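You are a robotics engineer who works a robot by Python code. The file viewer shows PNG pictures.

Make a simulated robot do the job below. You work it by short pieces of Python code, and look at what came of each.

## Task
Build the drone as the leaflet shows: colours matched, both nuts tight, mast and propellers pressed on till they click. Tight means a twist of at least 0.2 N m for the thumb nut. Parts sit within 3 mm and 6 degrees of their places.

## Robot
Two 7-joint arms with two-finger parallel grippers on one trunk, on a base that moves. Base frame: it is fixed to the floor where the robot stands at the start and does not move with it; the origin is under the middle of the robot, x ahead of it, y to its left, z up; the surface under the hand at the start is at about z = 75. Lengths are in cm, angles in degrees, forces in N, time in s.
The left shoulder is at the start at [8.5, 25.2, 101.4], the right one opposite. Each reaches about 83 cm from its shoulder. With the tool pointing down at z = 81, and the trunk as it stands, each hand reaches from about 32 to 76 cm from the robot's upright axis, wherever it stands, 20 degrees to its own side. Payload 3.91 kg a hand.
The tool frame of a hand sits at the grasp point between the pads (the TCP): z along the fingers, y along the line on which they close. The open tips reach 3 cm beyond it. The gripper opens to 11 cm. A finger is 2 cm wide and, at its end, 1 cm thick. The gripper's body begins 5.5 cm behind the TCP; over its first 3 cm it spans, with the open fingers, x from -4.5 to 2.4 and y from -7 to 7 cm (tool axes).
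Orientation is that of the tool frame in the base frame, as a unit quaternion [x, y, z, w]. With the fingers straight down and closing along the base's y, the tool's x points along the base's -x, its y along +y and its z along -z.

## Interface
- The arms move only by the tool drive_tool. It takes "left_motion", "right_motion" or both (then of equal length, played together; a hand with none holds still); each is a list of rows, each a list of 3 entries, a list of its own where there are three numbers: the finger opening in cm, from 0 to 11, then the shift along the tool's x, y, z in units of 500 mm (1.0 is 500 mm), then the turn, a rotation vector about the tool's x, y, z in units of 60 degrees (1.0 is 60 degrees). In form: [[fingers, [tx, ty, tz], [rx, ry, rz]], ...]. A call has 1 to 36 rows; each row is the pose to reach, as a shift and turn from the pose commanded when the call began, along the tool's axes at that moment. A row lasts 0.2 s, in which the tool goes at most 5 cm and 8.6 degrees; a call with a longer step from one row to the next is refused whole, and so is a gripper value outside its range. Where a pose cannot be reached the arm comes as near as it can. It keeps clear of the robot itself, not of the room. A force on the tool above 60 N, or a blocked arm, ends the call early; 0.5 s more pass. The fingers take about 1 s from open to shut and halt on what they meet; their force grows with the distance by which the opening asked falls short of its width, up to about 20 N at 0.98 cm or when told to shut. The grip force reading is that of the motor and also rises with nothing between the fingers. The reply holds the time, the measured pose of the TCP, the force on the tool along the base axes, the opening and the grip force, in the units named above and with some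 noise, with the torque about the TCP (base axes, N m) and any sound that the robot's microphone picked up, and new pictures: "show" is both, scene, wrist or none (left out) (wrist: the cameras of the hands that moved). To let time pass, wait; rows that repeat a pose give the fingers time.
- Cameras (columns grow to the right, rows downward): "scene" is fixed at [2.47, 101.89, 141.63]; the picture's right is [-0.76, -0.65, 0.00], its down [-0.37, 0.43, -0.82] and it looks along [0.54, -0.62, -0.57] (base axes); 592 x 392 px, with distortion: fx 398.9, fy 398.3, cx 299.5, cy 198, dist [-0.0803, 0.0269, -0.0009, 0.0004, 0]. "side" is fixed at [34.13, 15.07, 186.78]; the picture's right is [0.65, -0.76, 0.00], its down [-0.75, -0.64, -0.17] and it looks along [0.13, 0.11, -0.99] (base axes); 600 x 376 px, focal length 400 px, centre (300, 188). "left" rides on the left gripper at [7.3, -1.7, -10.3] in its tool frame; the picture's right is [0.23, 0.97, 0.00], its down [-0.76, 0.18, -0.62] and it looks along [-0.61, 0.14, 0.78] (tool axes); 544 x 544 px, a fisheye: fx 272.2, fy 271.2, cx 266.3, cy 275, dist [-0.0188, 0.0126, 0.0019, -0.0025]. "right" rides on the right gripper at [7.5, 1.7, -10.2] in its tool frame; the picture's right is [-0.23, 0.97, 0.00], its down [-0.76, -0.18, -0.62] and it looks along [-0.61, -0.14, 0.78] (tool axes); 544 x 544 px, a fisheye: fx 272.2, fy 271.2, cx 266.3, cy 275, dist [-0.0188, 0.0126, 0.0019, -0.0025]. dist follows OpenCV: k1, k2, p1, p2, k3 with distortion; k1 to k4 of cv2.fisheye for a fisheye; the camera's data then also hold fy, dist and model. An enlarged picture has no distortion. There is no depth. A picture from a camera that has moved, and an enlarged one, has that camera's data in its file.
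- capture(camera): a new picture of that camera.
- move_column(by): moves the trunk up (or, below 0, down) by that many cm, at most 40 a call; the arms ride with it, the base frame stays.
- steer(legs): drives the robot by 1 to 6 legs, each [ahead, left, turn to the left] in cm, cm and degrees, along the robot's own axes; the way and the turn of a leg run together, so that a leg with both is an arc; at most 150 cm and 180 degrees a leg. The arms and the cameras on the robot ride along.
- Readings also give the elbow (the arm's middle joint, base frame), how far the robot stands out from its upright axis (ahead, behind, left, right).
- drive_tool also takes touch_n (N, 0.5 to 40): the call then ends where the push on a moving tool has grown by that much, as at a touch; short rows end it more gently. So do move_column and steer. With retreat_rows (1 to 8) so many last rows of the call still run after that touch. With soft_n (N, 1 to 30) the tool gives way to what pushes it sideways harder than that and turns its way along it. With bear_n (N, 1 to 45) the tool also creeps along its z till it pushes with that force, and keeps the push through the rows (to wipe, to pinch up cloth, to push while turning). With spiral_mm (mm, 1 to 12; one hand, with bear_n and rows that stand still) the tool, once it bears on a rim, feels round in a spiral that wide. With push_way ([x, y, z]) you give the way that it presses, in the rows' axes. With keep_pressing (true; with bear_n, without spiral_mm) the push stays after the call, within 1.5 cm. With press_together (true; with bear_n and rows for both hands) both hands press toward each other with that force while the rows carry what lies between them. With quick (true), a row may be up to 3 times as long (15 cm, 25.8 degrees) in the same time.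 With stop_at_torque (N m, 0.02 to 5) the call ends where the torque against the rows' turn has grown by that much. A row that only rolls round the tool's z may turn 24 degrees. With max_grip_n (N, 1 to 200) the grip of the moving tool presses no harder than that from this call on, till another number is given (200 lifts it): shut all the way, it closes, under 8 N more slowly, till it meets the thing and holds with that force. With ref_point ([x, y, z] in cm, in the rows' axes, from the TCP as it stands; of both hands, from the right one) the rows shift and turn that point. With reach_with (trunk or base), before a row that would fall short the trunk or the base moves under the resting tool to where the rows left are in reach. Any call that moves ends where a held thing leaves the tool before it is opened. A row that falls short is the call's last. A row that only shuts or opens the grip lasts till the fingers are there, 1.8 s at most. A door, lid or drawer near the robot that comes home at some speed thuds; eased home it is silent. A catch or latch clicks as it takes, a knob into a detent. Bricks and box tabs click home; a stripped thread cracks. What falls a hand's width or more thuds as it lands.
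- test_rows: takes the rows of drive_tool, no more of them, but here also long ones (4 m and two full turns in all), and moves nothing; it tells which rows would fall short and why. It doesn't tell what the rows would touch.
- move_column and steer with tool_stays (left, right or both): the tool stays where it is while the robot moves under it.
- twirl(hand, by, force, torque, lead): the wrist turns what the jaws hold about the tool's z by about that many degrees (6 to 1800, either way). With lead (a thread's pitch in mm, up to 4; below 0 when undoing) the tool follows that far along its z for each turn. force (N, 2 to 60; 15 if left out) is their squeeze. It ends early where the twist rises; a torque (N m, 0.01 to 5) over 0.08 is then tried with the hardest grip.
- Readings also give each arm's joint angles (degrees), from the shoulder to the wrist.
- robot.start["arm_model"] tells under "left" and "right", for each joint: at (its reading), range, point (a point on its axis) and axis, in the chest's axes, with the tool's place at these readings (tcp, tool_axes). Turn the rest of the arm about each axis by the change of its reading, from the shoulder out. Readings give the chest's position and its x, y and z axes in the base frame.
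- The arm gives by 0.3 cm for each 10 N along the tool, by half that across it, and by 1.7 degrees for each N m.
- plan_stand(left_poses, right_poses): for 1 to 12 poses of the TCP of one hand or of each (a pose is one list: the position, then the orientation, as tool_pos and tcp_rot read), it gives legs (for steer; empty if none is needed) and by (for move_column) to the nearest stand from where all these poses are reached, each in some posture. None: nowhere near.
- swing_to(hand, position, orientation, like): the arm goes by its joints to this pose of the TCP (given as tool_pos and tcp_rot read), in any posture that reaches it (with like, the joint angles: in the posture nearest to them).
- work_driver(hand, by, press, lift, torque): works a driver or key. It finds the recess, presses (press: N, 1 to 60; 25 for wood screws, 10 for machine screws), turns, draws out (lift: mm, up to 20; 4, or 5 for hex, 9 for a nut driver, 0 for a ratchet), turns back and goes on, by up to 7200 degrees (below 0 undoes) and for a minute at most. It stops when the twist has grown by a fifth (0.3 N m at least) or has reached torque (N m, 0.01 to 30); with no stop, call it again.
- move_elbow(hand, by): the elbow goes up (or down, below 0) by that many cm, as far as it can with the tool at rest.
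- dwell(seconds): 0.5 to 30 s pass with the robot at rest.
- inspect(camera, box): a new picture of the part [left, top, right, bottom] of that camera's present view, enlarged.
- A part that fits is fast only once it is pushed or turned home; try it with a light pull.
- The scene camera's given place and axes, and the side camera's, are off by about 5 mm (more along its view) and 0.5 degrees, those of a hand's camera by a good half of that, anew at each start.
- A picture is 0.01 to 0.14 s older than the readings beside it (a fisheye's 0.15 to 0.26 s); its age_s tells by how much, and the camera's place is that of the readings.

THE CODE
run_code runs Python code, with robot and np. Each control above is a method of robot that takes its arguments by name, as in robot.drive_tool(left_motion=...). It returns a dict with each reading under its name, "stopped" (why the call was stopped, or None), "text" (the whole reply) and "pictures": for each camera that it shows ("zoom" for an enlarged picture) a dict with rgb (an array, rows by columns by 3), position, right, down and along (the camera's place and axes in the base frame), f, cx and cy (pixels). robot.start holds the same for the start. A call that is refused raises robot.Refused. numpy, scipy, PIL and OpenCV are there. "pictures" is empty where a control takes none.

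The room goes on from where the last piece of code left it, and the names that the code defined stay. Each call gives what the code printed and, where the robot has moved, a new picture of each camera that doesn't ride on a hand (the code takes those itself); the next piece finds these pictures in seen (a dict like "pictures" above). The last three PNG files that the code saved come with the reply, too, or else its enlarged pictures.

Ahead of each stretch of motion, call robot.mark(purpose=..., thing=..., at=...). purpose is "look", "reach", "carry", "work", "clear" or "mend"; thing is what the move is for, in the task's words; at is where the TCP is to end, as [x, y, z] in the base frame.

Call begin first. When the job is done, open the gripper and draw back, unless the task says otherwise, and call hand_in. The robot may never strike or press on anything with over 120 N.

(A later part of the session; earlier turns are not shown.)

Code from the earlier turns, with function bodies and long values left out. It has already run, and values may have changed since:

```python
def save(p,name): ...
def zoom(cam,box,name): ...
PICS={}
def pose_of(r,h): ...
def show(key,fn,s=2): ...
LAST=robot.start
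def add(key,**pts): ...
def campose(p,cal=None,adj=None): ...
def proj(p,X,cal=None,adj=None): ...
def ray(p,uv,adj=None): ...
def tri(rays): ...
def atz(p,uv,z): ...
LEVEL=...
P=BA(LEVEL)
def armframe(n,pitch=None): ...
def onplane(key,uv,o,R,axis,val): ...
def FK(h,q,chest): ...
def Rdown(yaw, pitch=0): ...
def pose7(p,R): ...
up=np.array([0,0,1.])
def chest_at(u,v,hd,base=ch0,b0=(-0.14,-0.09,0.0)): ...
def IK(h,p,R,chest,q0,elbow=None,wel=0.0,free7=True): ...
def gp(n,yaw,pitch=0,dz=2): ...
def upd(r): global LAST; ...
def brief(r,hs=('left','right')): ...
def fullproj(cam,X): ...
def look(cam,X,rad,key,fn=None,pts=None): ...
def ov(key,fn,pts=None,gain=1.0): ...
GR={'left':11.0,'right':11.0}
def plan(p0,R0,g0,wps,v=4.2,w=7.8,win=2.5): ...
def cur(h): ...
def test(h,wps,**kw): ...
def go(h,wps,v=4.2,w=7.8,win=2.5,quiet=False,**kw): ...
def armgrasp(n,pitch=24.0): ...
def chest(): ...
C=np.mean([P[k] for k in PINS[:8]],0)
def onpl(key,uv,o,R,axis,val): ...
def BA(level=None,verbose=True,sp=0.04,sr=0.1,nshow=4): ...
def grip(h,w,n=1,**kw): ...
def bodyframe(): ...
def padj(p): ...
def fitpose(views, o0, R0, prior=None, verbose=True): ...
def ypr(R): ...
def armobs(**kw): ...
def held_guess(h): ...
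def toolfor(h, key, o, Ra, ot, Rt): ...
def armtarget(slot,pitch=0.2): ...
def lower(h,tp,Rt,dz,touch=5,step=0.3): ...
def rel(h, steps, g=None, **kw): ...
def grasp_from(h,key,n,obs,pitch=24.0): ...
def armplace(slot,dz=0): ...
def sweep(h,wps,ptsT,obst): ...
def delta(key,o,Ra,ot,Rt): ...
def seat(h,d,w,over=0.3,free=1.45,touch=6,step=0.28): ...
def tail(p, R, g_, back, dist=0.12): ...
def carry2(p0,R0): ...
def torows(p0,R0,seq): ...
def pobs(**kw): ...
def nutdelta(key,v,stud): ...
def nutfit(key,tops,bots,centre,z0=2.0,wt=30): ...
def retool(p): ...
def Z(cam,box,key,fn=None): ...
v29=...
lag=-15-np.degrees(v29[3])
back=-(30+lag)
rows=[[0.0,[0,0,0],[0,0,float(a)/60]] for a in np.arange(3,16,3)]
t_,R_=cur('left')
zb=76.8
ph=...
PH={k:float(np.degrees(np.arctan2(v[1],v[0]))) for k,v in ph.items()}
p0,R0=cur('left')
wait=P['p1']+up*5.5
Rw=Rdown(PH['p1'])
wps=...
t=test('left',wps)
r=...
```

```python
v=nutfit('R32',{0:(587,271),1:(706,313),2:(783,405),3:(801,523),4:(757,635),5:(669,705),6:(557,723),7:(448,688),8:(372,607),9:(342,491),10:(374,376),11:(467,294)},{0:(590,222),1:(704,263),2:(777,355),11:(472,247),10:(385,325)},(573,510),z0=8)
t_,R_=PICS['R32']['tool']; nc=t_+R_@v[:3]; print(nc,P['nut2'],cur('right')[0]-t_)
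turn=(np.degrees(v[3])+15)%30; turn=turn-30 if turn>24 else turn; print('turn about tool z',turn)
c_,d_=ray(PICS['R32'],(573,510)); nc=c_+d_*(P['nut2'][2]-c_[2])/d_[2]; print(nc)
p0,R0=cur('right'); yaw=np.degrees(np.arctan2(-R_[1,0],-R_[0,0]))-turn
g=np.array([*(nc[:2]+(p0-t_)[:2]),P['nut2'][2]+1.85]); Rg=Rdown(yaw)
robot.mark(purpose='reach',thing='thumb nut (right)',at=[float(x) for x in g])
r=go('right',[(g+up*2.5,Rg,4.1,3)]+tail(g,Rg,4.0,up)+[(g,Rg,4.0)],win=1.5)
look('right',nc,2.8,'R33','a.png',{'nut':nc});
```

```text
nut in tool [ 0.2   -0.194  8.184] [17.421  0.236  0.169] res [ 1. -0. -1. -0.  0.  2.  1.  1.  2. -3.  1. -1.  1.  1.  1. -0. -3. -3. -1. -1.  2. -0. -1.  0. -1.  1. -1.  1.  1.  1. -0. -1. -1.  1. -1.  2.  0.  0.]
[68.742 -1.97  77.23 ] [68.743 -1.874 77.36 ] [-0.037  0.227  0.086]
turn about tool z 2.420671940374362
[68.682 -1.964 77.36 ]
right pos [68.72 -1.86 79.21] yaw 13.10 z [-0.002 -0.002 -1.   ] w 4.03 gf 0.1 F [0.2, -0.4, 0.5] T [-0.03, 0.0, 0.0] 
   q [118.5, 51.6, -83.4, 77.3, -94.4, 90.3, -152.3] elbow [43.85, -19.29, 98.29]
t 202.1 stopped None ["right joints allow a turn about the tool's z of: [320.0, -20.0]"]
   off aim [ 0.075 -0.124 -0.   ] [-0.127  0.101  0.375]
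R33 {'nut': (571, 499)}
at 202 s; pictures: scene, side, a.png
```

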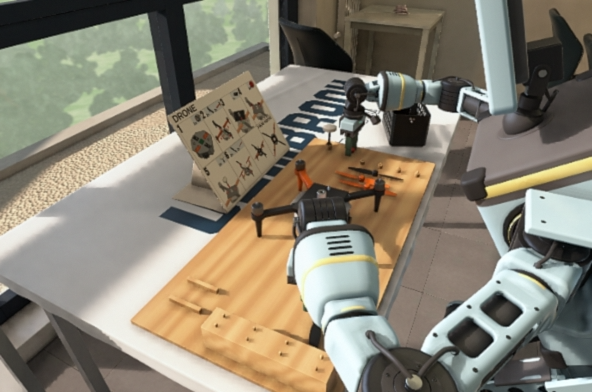

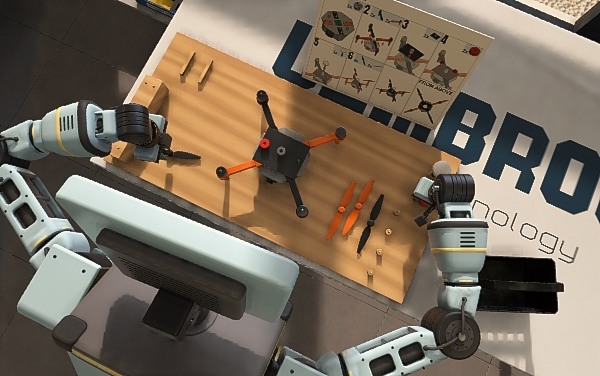

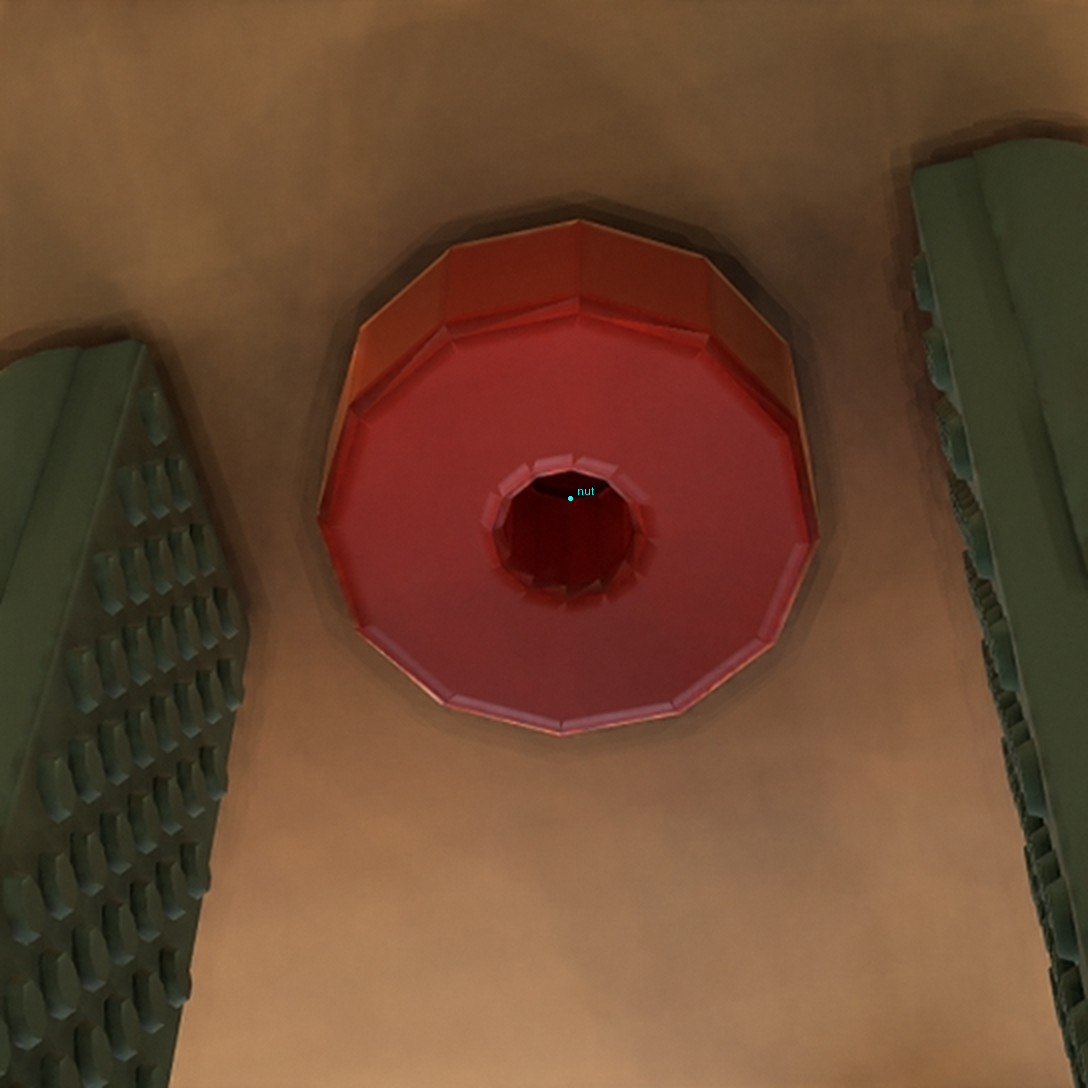

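```python
v=nutfit('R33',{0:(578,298),1:(710,335),2:(797,424),3:(820,540),4:(777,646),5:(679,716),6:(560,737),7:(443,706),8:(355,631),9:(318,519),10:(349,407),11:(444,326)},{0:(580,220),1:(705,257),2:(788,342),11:(450,247),10:(361,329)},(570,532))
p0,R0=cur('right'); s=R0@[v[0],v[1],v[2]-1.85]; print(s)
if np.abs(s).max()<0.45:
    r=rel('right',[(s,[0,0,0],3.3),(s,[0,0,0],0)]) if np.abs(s).max()>0.06 else grip('right',0)
    if LAST['right_finger_force']<15: r=grip('right',0)
    p0,R0=cur('right'); Rn=Rdown(58)
    tp=P['stR']+up*(0.6+1.45+1.85)
    wps=[(p0+up*3,R0,0,2.5),(np.array([64.5,7,88]),Rdown(22),0),(tp+[1,-3,1.8],Rdown(54),0)]+tail(tp,Rn,0,up)+[(tp,Rn,0)]
    t=test('right',wps)
    if 'every row' in t['text'] and 2.3<LAST['right_width']<2.7:
        robot.mark(purpose='carry',thing='thumb nut (right)',at=[float(x) for x in tp-up*1.0])
        r=go('right',wps)
        t_,R_=cur('right')
        look('right',[t_+R_@[0,0,2.5],P['stR']],2.6,'R34','a.png',['stR'])
        look('right',[P['o4'],P['o5'],P['o3'],P['stR'],P['B']],3,'R34w','b.png',['stL','stR','o2','o3','o4','o5','o6','kbn1','kbn2','kof2'])
        look('scene',P['stR'],4,'C34','c.png',['stR'])
```

```text
nut in tool [-0.006  0.032  1.842] [15.259 -0.199  0.423] res [ 0. -2.  0. -1.  2.  1.  1. -2. -0. -3.  3. -3.  1. -1. -1. -1. -3. -3. -2.  1. -1.  1. -0. -2. -0.  2.  0.  2.  2.  4.  1.  2. -1.  1. -1.  4. -0.  0.]
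[-0.002  0.033  0.008]
right pos [68.72 -1.87 79.18] yaw 12.74 z [-0.002 -0.002 -1.   ] w 2.46 gf 19.8 F [0.0, -0.2, -0.2] T [0.0, -0.02, 0.02] 
   q [118.4, 51.6, -83.4, 77.4, -94.5, 90.3, -152.0] elbow [43.85, -19.29, 98.29]
t 203.1 stopped None ["right joints allow a turn about the tool's z of: [320.0, -20.0]"]
15 rows: every row is in reach
right pos [53.35 30.94 88.57] yaw 57.90 z [ 0.007  0.004 -1.   ] w 2.46 gf 20.2 F [0.0, -0.2, 0.6] T [0.0, 0.0, -0.01] 
   q [128.2, 15.1, -81.6, 85.8, -88.2, 99.0, -151.8] elbow [48.35, 0.79, 102.56]
t 206.4 stopped None ["right joints allow a turn about the tool's z of: [320.0, -20.0]"]
   off aim [-0.097  0.024 -0.002] [ 0.222 -0.401 -0.102]
R34 {'stR': (515, 366)}
R34w {'stL': (951, 983), 'stR': (423, 712), 'o2': (337, 980), 'o3': (222, 720), 'o4': (393, 373), 'o5': (840, 240), 'kbn1': (524, 325), 'kbn2': (707, 271), 'kof2': (230, 852)}
C34 {'stR': (560, 321)}
at 206 s; pictures: scene, side, a.png, b.png, c.png
```

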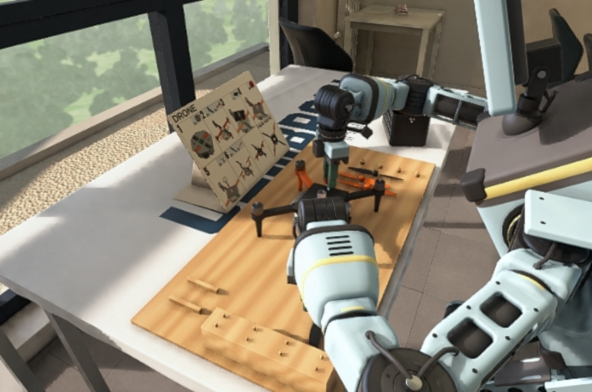

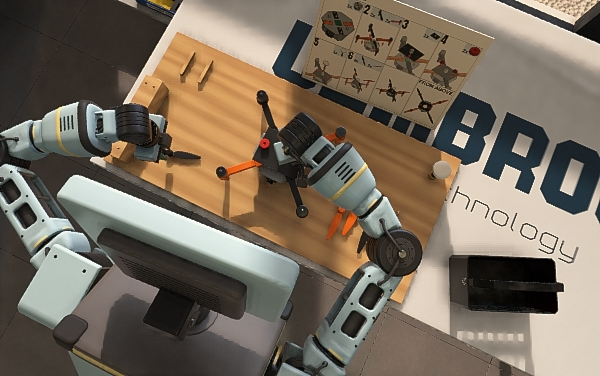

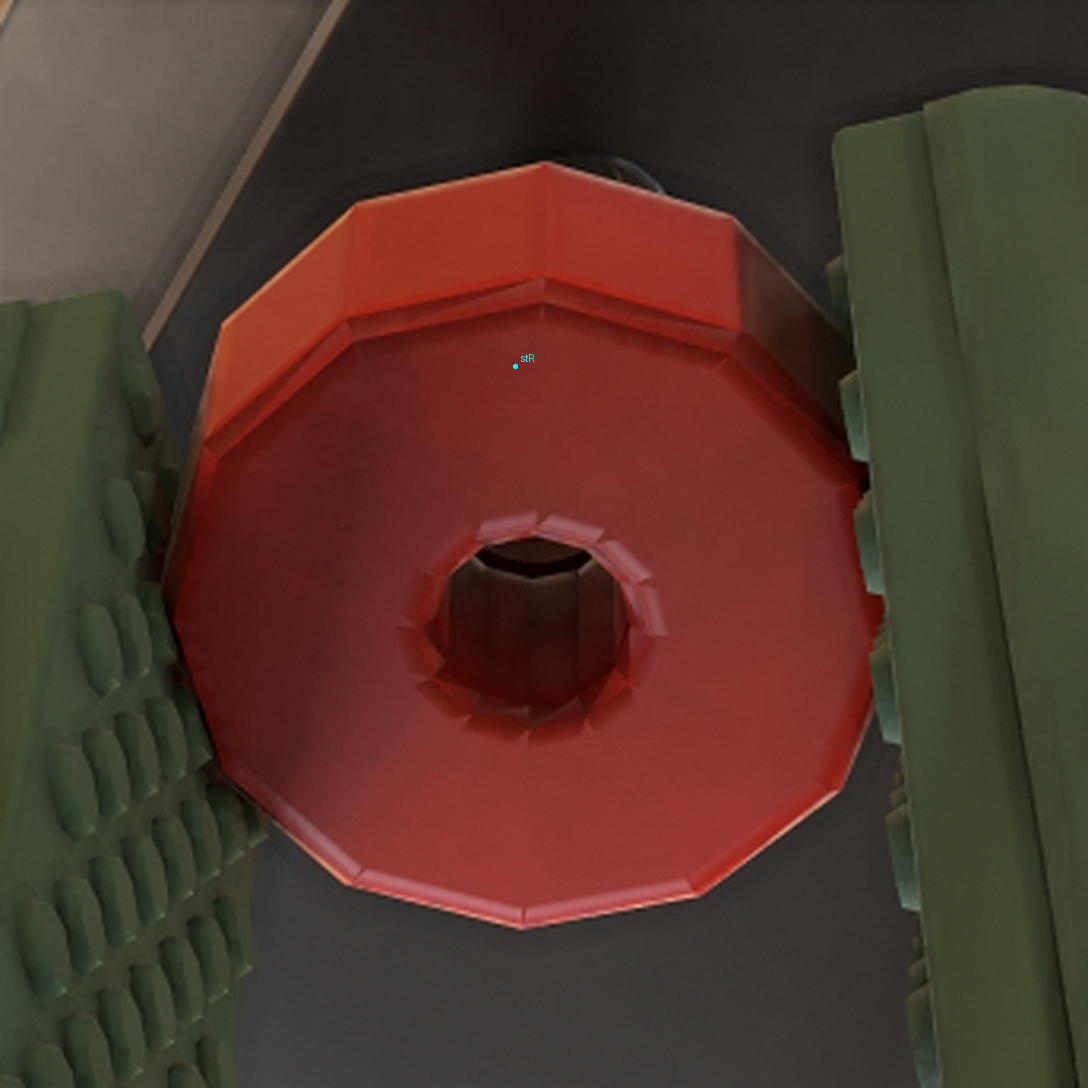

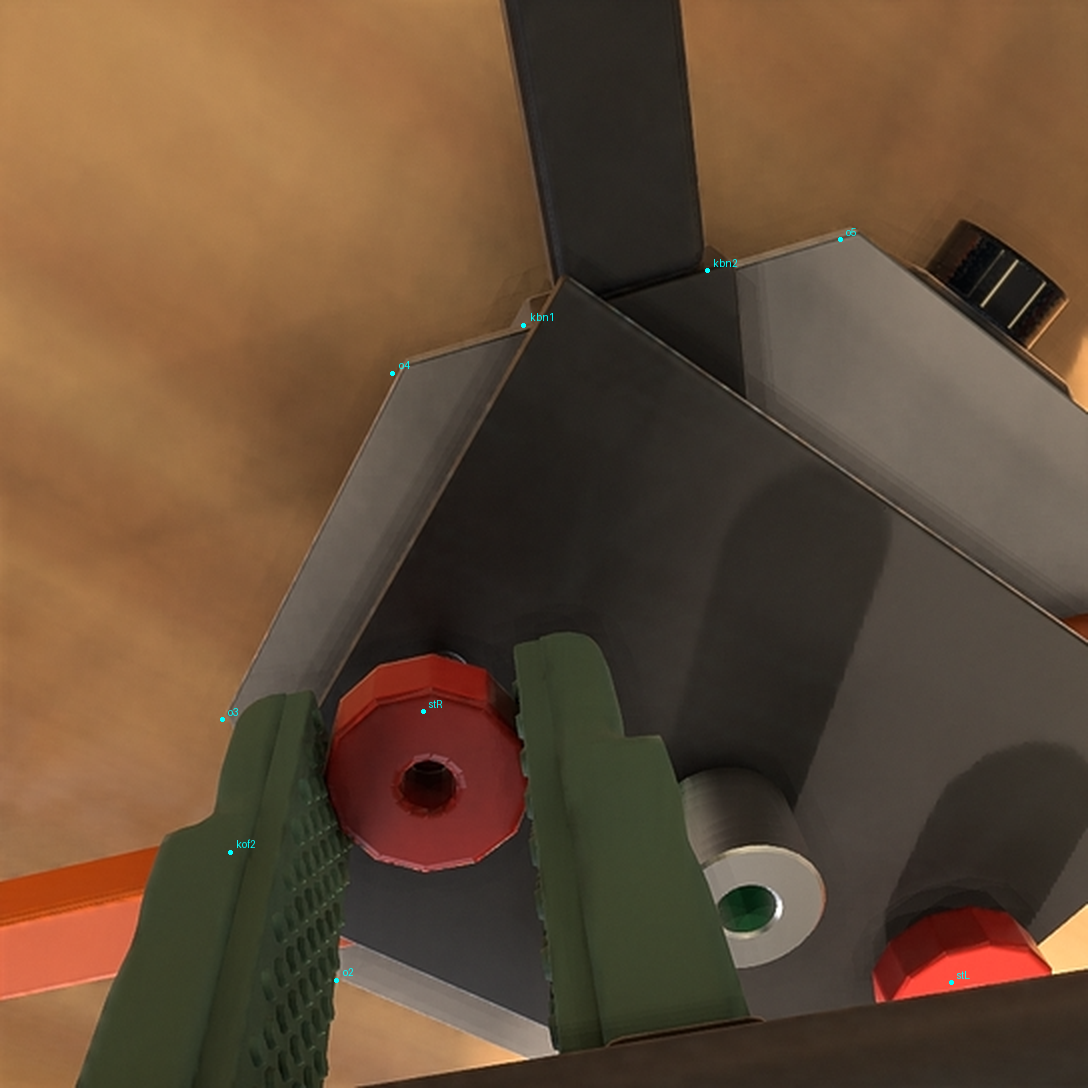

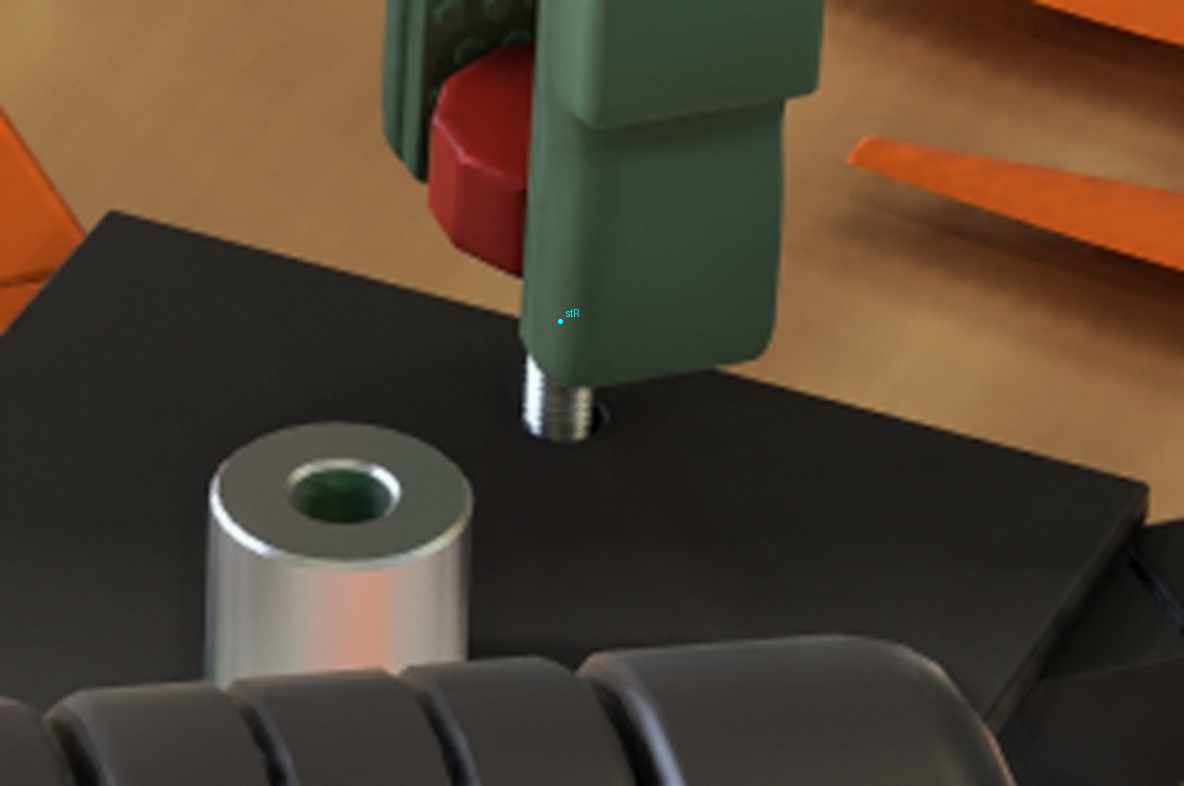

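```python
add('R34w',o4=(402,368),o5=(858,235),B2=(750,909),r3=(566,279)); PICS['R34w']['sig']=2
add('S32',B2=(520,343),r2=(967,285),r4=(78,469)); add('C34',B2=(344,492),r2=(110,211),r3=(1147,486))
LEVEL.append(['r2','r3','q2','q4'])
BA(sp=0.09,nshow=2); print(P['B2'],P['B'])
v=nutfit('R34',{0:(543,279),1:(742,333),4:(839,792),5:(699,897),6:(524,930),7:(349,885),8:(222,773),10:(204,443),11:(346,320)},{0:(546,162),1:(733,215),11:(356,204),10:(223,325)},(534,628))
d=nutdelta('R34',v,'stR'); print(d)
if np.abs(d[:2]).max()<0.35:
    w=np.array([-0.2,0.35,0]); dxy=np.array([d[0],d[1],0])-np.cross(np.radians(w),-up*3.3); z_h=cur('right')[0][2]
    r=rel('right',[(dxy-up*z,w) for z in np.arange(0.15,-d[2]+0.8,0.16)],touch_n=3)
    t_,R_=cur('right')
    look('right',[t_+R_@[0,0,2.5],P['stR']],2.6,'R35','a.png',['stR'])
    look('scene',P['stR'],4,'C35','c.png',['stR'])
```

```text
side [ 0.315 -0.252  0.025] [-0.041  0.312 -0.118] sd [0.153 0.148 0.147]
scene [ 0.391  0.484 -0.01 ] [-0.136 -0.115 -0.288] sd [0.104 0.109 0.128]
left [ 0.161 -0.05  -0.133] [ 0.126 -0.18   0.064] sd [0.028 0.074 0.085]
right [0.199 0.367 0.473] [-0.142 -0.256 -0.193] sd [0.026 0.076 0.085]
{'A': array([1.047, 2.888]), 'B': array([-0.853,  2.946])} C [52.12  35.748 83.168] deck 82.00708813277232
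('left', 139.3) [ 0.127 -0.113 -0.098] [ 0.031 -0.014 -0.04 ]
('right', 206.4) [ 0.144 -0.047 -0.054] [-0.007 -0.02   0.014]
[52.01  35.827 85.979] [52.068 35.684 85.959]
nut in tool [-0.001 -0.029  1.82 ] [15.01  -0.17   0.657] res [  2.  -2.  -1.  -1.   5.  -2.   5.  -2.  -0.  -1.  -3.  -1. -10.  -3.  -1.   1.  -1.  -1.   1.   3.   2.   3.   1.   2.  -2.   2.  -1.   5.  -0.   0.]
nut bottom [53.422 30.83  85.402] axis [-0.005 -0.    -1.   ] tool z [ 0.003  0.008 -1.   ]
[ 0.016  0.09  -0.721]
right pos [53.35 30.91 87.48] yaw 58.15 z [-0.001 -0.003 -1.   ] w 2.46 gf 19.9 F [-0.9, 0.2, 0.2] T [-0.02, 0.01, -0.02] 
   q [127.1, 14.9, -82.3, 85.5, -88.9, 98.3, -152.0] elbow [48.66, 0.83, 102.09]
t 208.7 stopped stopped in row 9 (right hand): the force on the tool changed by as much as was asked; the commanded pose now lies on the row's line, as far along as the tool got ["right joints allow a turn about the tool's z of: [320.0, -20.0]", "stopped in row 9 (right hand): the force on the tool changed by as much as was asked; the commanded pose now lies on the row's line, as far along as the tool got"]
   moved [ 0.   -0.03 -1.09]
R35 {'stR': (524, 447)}
C35 {'stR': (560, 321)}
at 209 s; pictures: scene, side, a.png, c.png
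```

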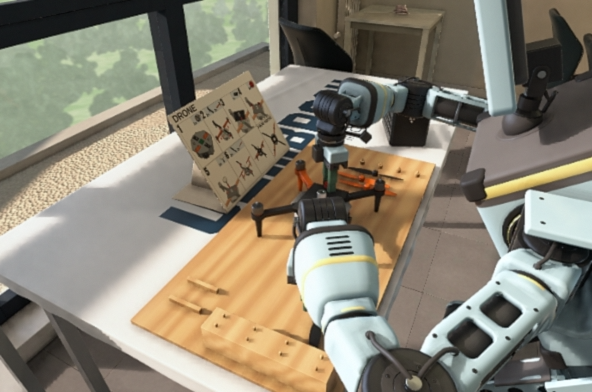

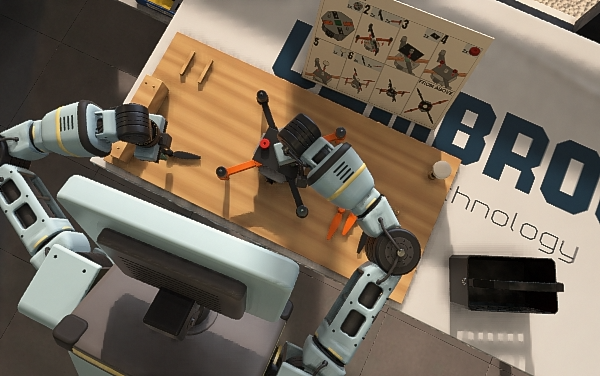

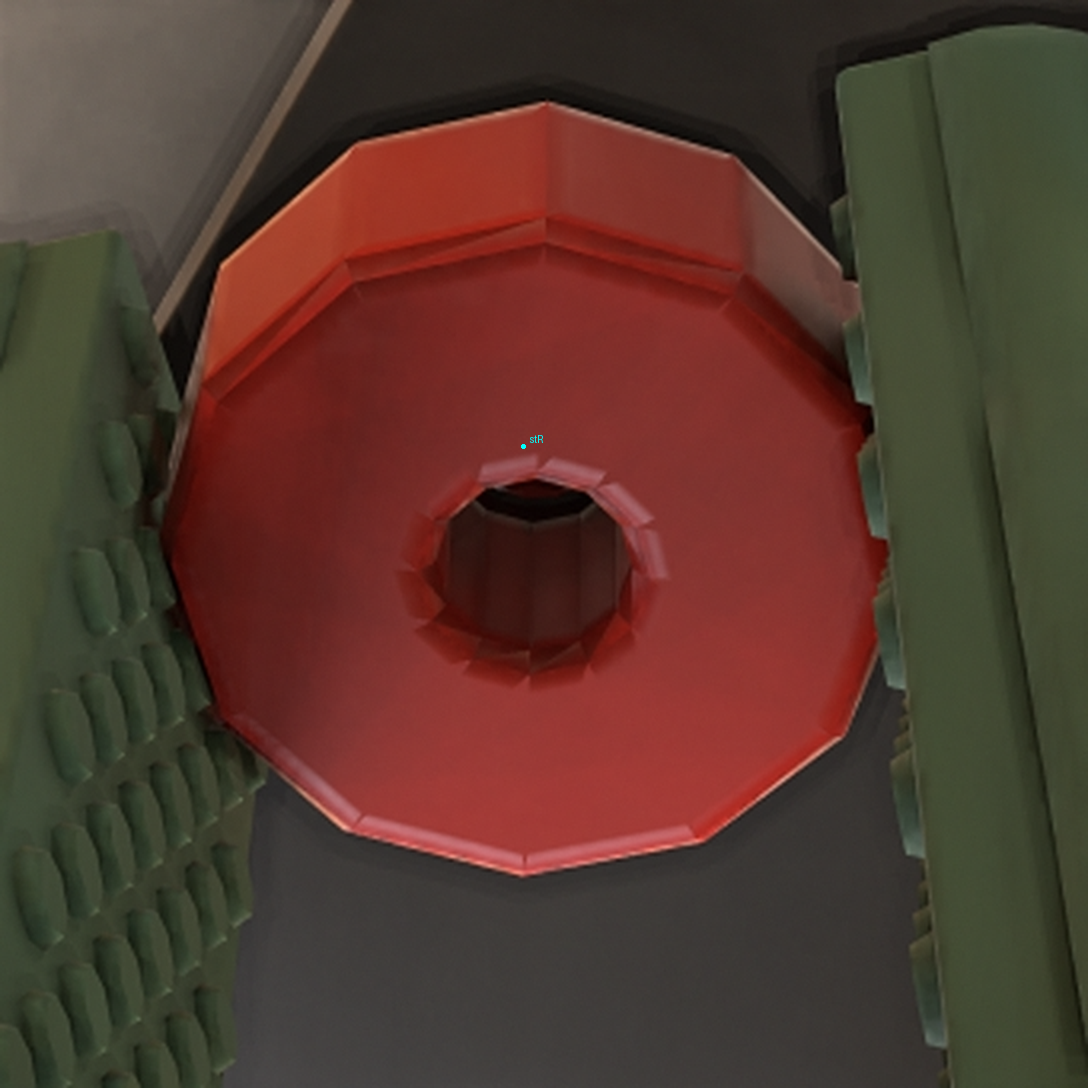

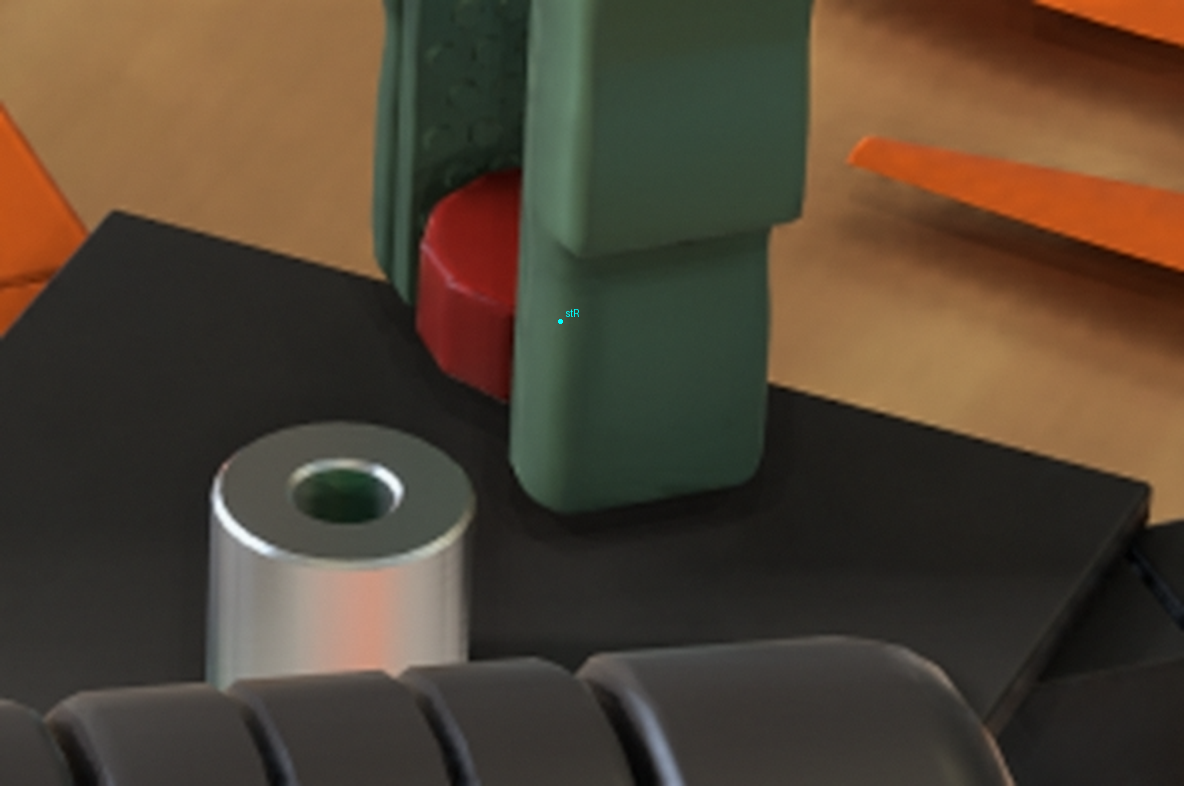

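```python
robot.mark(purpose='work',thing='thumb nut (right)',at=[float(x) for x in cur('right')[0]-up*0.45])
def ramp(total,vmax=21):
    steps=[7,14]; rest=abs(total)-42; n=int(np.ceil(rest/vmax)); return np.sign(total)*np.cumsum(steps+[rest/n]*n+steps[::-1])
def roll(h,total,g,dz=0,**kw):
    rows=[[float(g),[0,0,float(dz*a/total/50)],[0,0,float(a)/60]] for a in ramp(total)]
    r=upd(robot.drive_tool(**{h+'_motion':rows},**kw)); GR[h]=g
    print('roll',total,'pos',r[h+'_tool_pos'],'F',r[h+'_ft_force'],'T',r[h+'_ft_torque'],'w',r[h+'_width'],'q',r[h+'_joint angles'],'el',r[h+'_elbow'][2],'t',r['t'],r['stopped']); return r
def gq(h,w):
    r=upd(robot.drive_tool(**{h+'_motion':[[float(w),[0,0,0],[0,0,0]]]})); GR[h]=w; return r
r=roll('right',300,0,bear_n=3,stop_at_torque=0.2)
if not r['stopped']:
    gq('right',3.4); r=roll('right',-300,3.4,dz=-0.09)
    t_,R_=cur('right'); look('right',[t_+R_@[0,0,2.5],P['stR']],2.6,'R36','a.png',['stR']); look('scene',P['stR'],4,'C36','c.png',['stR'])
```

```text
roll 300 pos [53.47, 30.91, 87.37] F [0.7, -0.3, 2.3] T [0.0, -0.04, 0.02] w 2.46 q [125.8, 14.8, -80.7, 85.6, -90.2, 99.4, 148.1] el 101.51 t 212.9 None
roll -300 pos [53.51, 30.84, 87.39] F [-1.5, 0.4, 0.0] T [0.03, 0.0, -0.02] w 3.46 q [125.2, 14.6, -79.9, 85.6, -91.0, 100.1, -152.1] el 101.21 t 217.2 None
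R36 {'stR': (500, 475)}
C36 {'stR': (560, 321)}
at 217 s; pictures: scene, side, a.png, c.png
```

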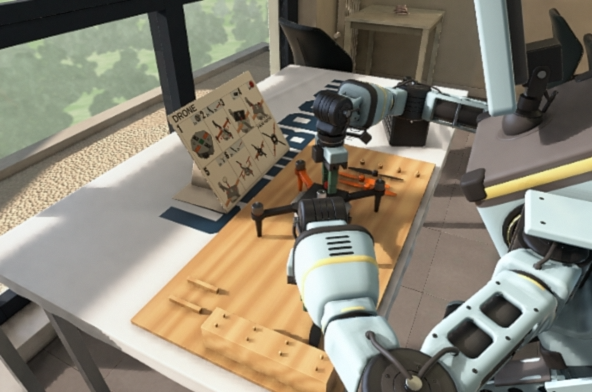

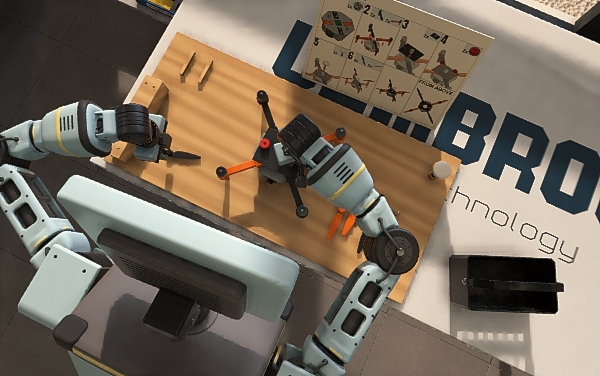

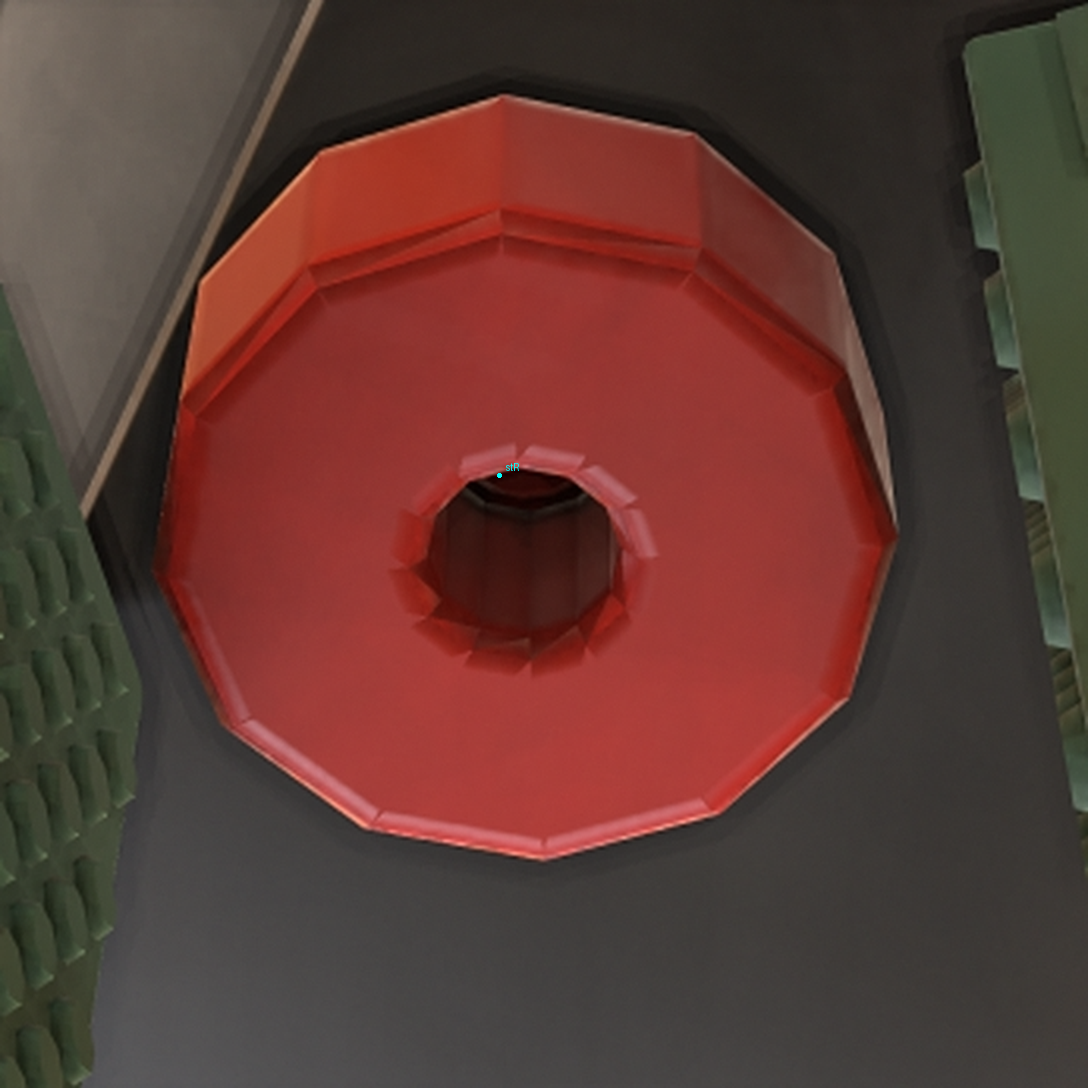

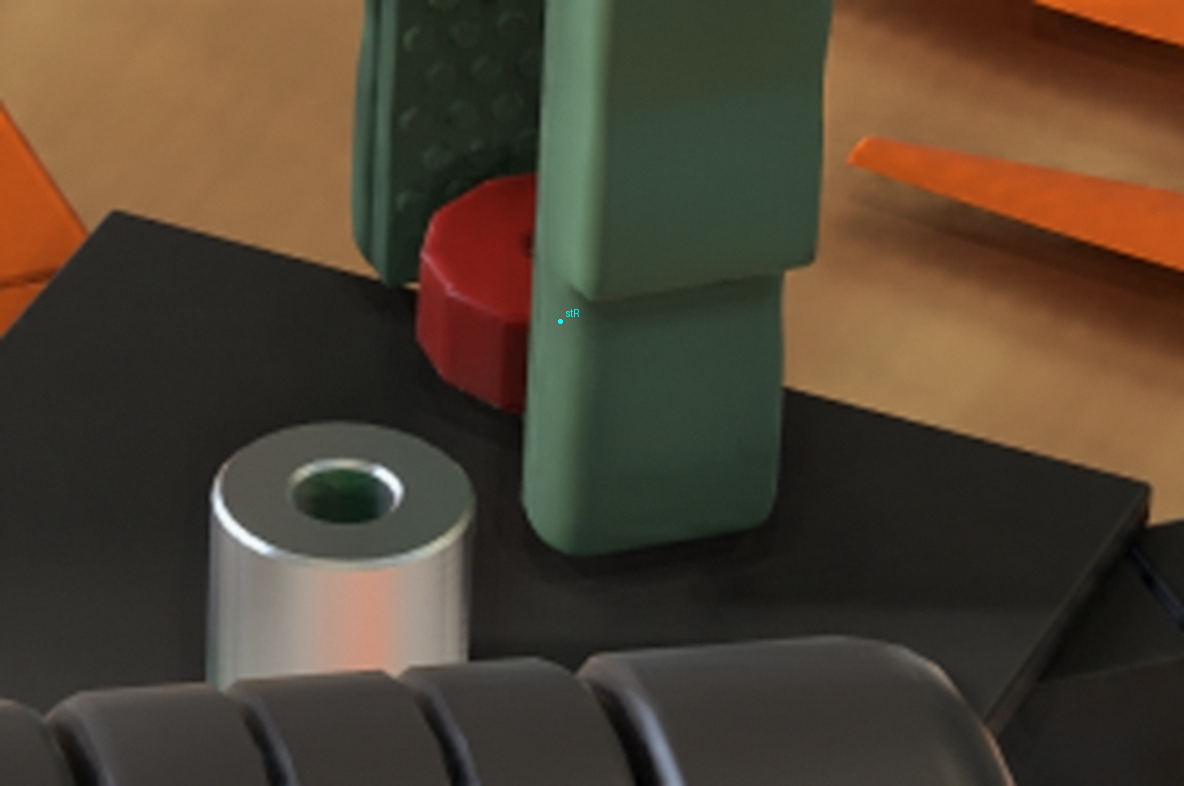

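```python
for i in range(5):
    gq('right',0); r=roll('right',300,0,dz=0.083,stop_at_torque=0.14)
    if r['stopped'] or np.linalg.norm(r['right_ft_force'])>7: break
    gq('right',3.4); r=roll('right',-300,3.4)
    if r['stopped']: break
brief(LAST,['right'])
t_,R_=cur('right'); look('right',[t_+R_@[0,0,2.5],P['stR']],2.6,'R37','a.png',['stR']); look('scene',P['stR'],4,'C37','c.png',['stR']);
```

```text
roll 300 pos [53.34, 31.02, 87.28] F [1.1, 0.5, -0.3] T [0.01, 0.01, 0.0] w 2.44 q [125.6, 14.8, -80.7, 85.6, -90.4, 99.3, 148.0] el 101.54 t 221.5 None
roll -300 pos [53.36, 31.02, 87.26] F [-0.1, -1.2, 0.2] T [0.0, 0.03, -0.02] w 3.41 q [125.1, 14.5, -80.1, 85.3, -90.9, 100.1, -152.2] el 101.1 t 225.8 None
roll 300 pos [53.41, 30.96, 87.1] F [0.3, 1.0, 0.6] T [0.01, 0.05, 0.03] w 2.42 q [126.0, 14.9, -81.0, 85.8, -90.1, 99.0, 148.2] el 101.53 t 230.2 None
roll -300 pos [53.38, 30.93, 87.14] F [0.2, -0.7, 0.0] T [-0.01, 0.02, 0.01] w 3.46 q [126.0, 14.8, -80.7, 85.8, -90.2, 99.5, -152.1] el 101.36 t 234.5 None
roll 300 pos [53.42, 30.93, 87.06] F [-0.8, 1.2, -0.9] T [-0.07, 0.02, 0.06] w 2.41 q [125.3, 14.8, -80.2, 85.8, -90.9, 99.8, 148.1] el 100.64 t 238.8 None
roll -300 pos [53.4, 30.96, 86.97] F [-0.2, -0.6, 0.4] T [-0.03, 0.01, 0.0] w 3.48 q [125.1, 14.7, -80.4, 85.6, -90.9, 99.6, -152.1] el 101.04 t 243.2 None
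roll 300 pos [53.42, 30.94, 86.92] F [0.2, -0.3, 0.8] T [0.01, -0.03, -0.14] w 2.48 q [125.6, 14.8, -80.7, 85.5, -90.2, 99.3, 104.6] el 101.26 t 247.7 stopped in row 15 (right hand): the torque grew by the amount asked; the commanded pose is now the measured one
right pos [53.42 30.94 86.92] yaw 161.36 z [-0.004 -0.001 -1.   ] w 2.48 gf 19.7 F [0.2, -0.3, 0.8] T [0.01, -0.03, -0.14] 
   q [125.6, 14.8, -80.7, 85.5, -90.2, 99.3, 104.6] elbow [48.42, 0.8, 101.26]
t 247.7 stopped stopped in row 15 (right hand): the torque grew by the amount asked; the commanded pose is now the measured one ["right joints allow a turn about the tool's z of: [70.0, -270.0]", 'stopped in row 15 (right hand): the torque grew by the amount asked; the commanded pose is now the measured one']
R37 {'stR': (496, 516)}
C37 {'stR': (560, 321)}
at 248 s; pictures: scene, side, a.png, c.png
```

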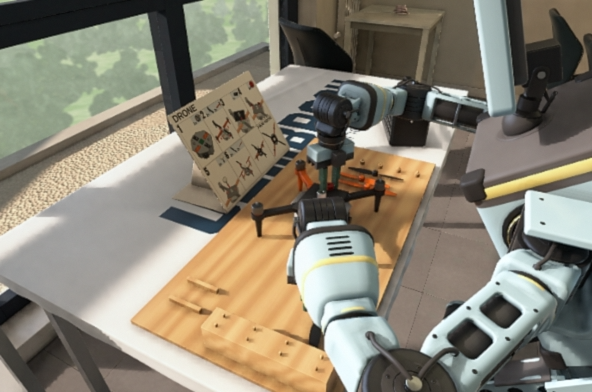

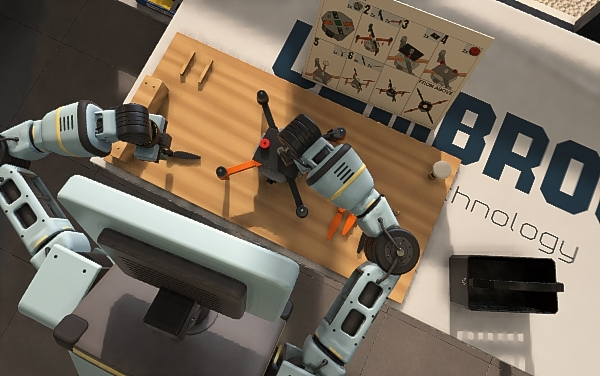

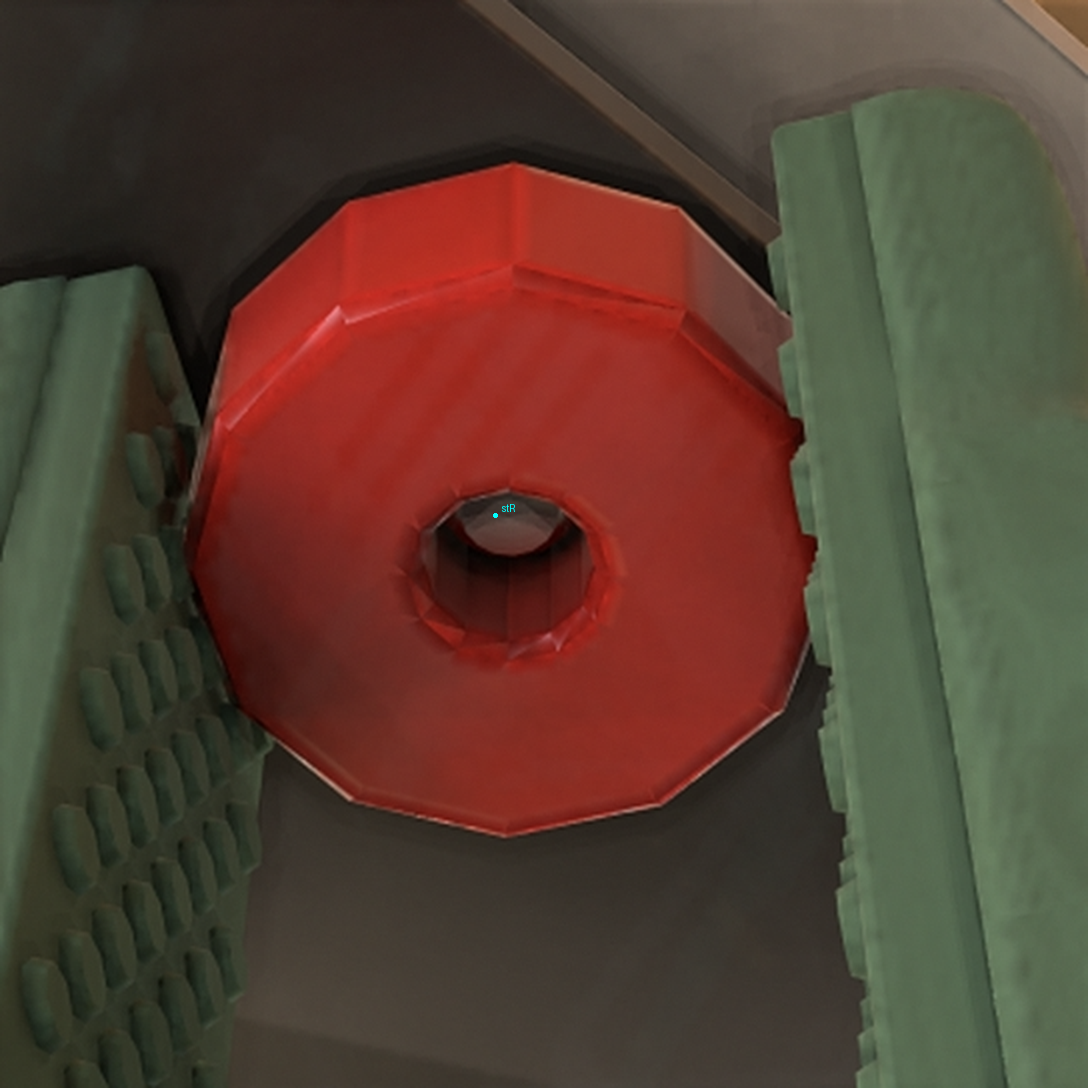

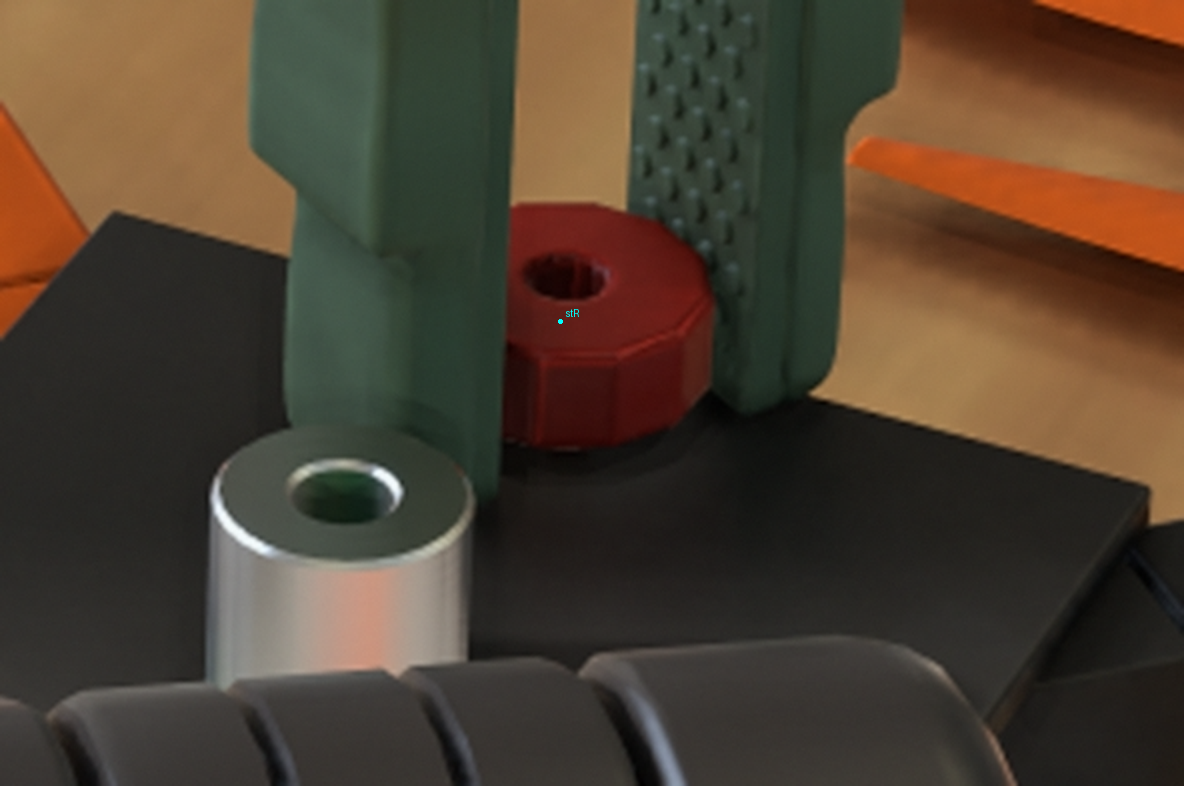

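```python
rows=[[0.0,[0,0,0],[0,0,float(a)/60]] for a in np.arange(3,22,3)]
r=upd(robot.drive_tool(right_motion=rows)); brief(r,['right'])
t_,R_=cur('right'); look('right',[t_+R_@[0,0,2.5],P['stR']],2.6,'R38','a.png',['stR']); look('scene',P['stR'],4,'C38','c.png',['stR']);
```

```text
right pos [53.4  30.95 86.92] yaw 141.21 z [-0.006  0.002 -1.   ] w 2.48 gf 19.9 F [0.2, 0.4, 1.1] T [0.0, -0.05, 0.21] 
   q [125.5, 14.9, -80.5, 85.7, -90.4, 99.3, 125.0] elbow [48.3, 0.96, 100.79]
t 249.5 stopped None ["right joints allow a turn about the tool's z of: [50.0, -290.0]"]
R38 {'stR': (585, 499)}
C38 {'stR': (560, 321)}
at 249 s; pictures: scene, side, a.png, c.png
```

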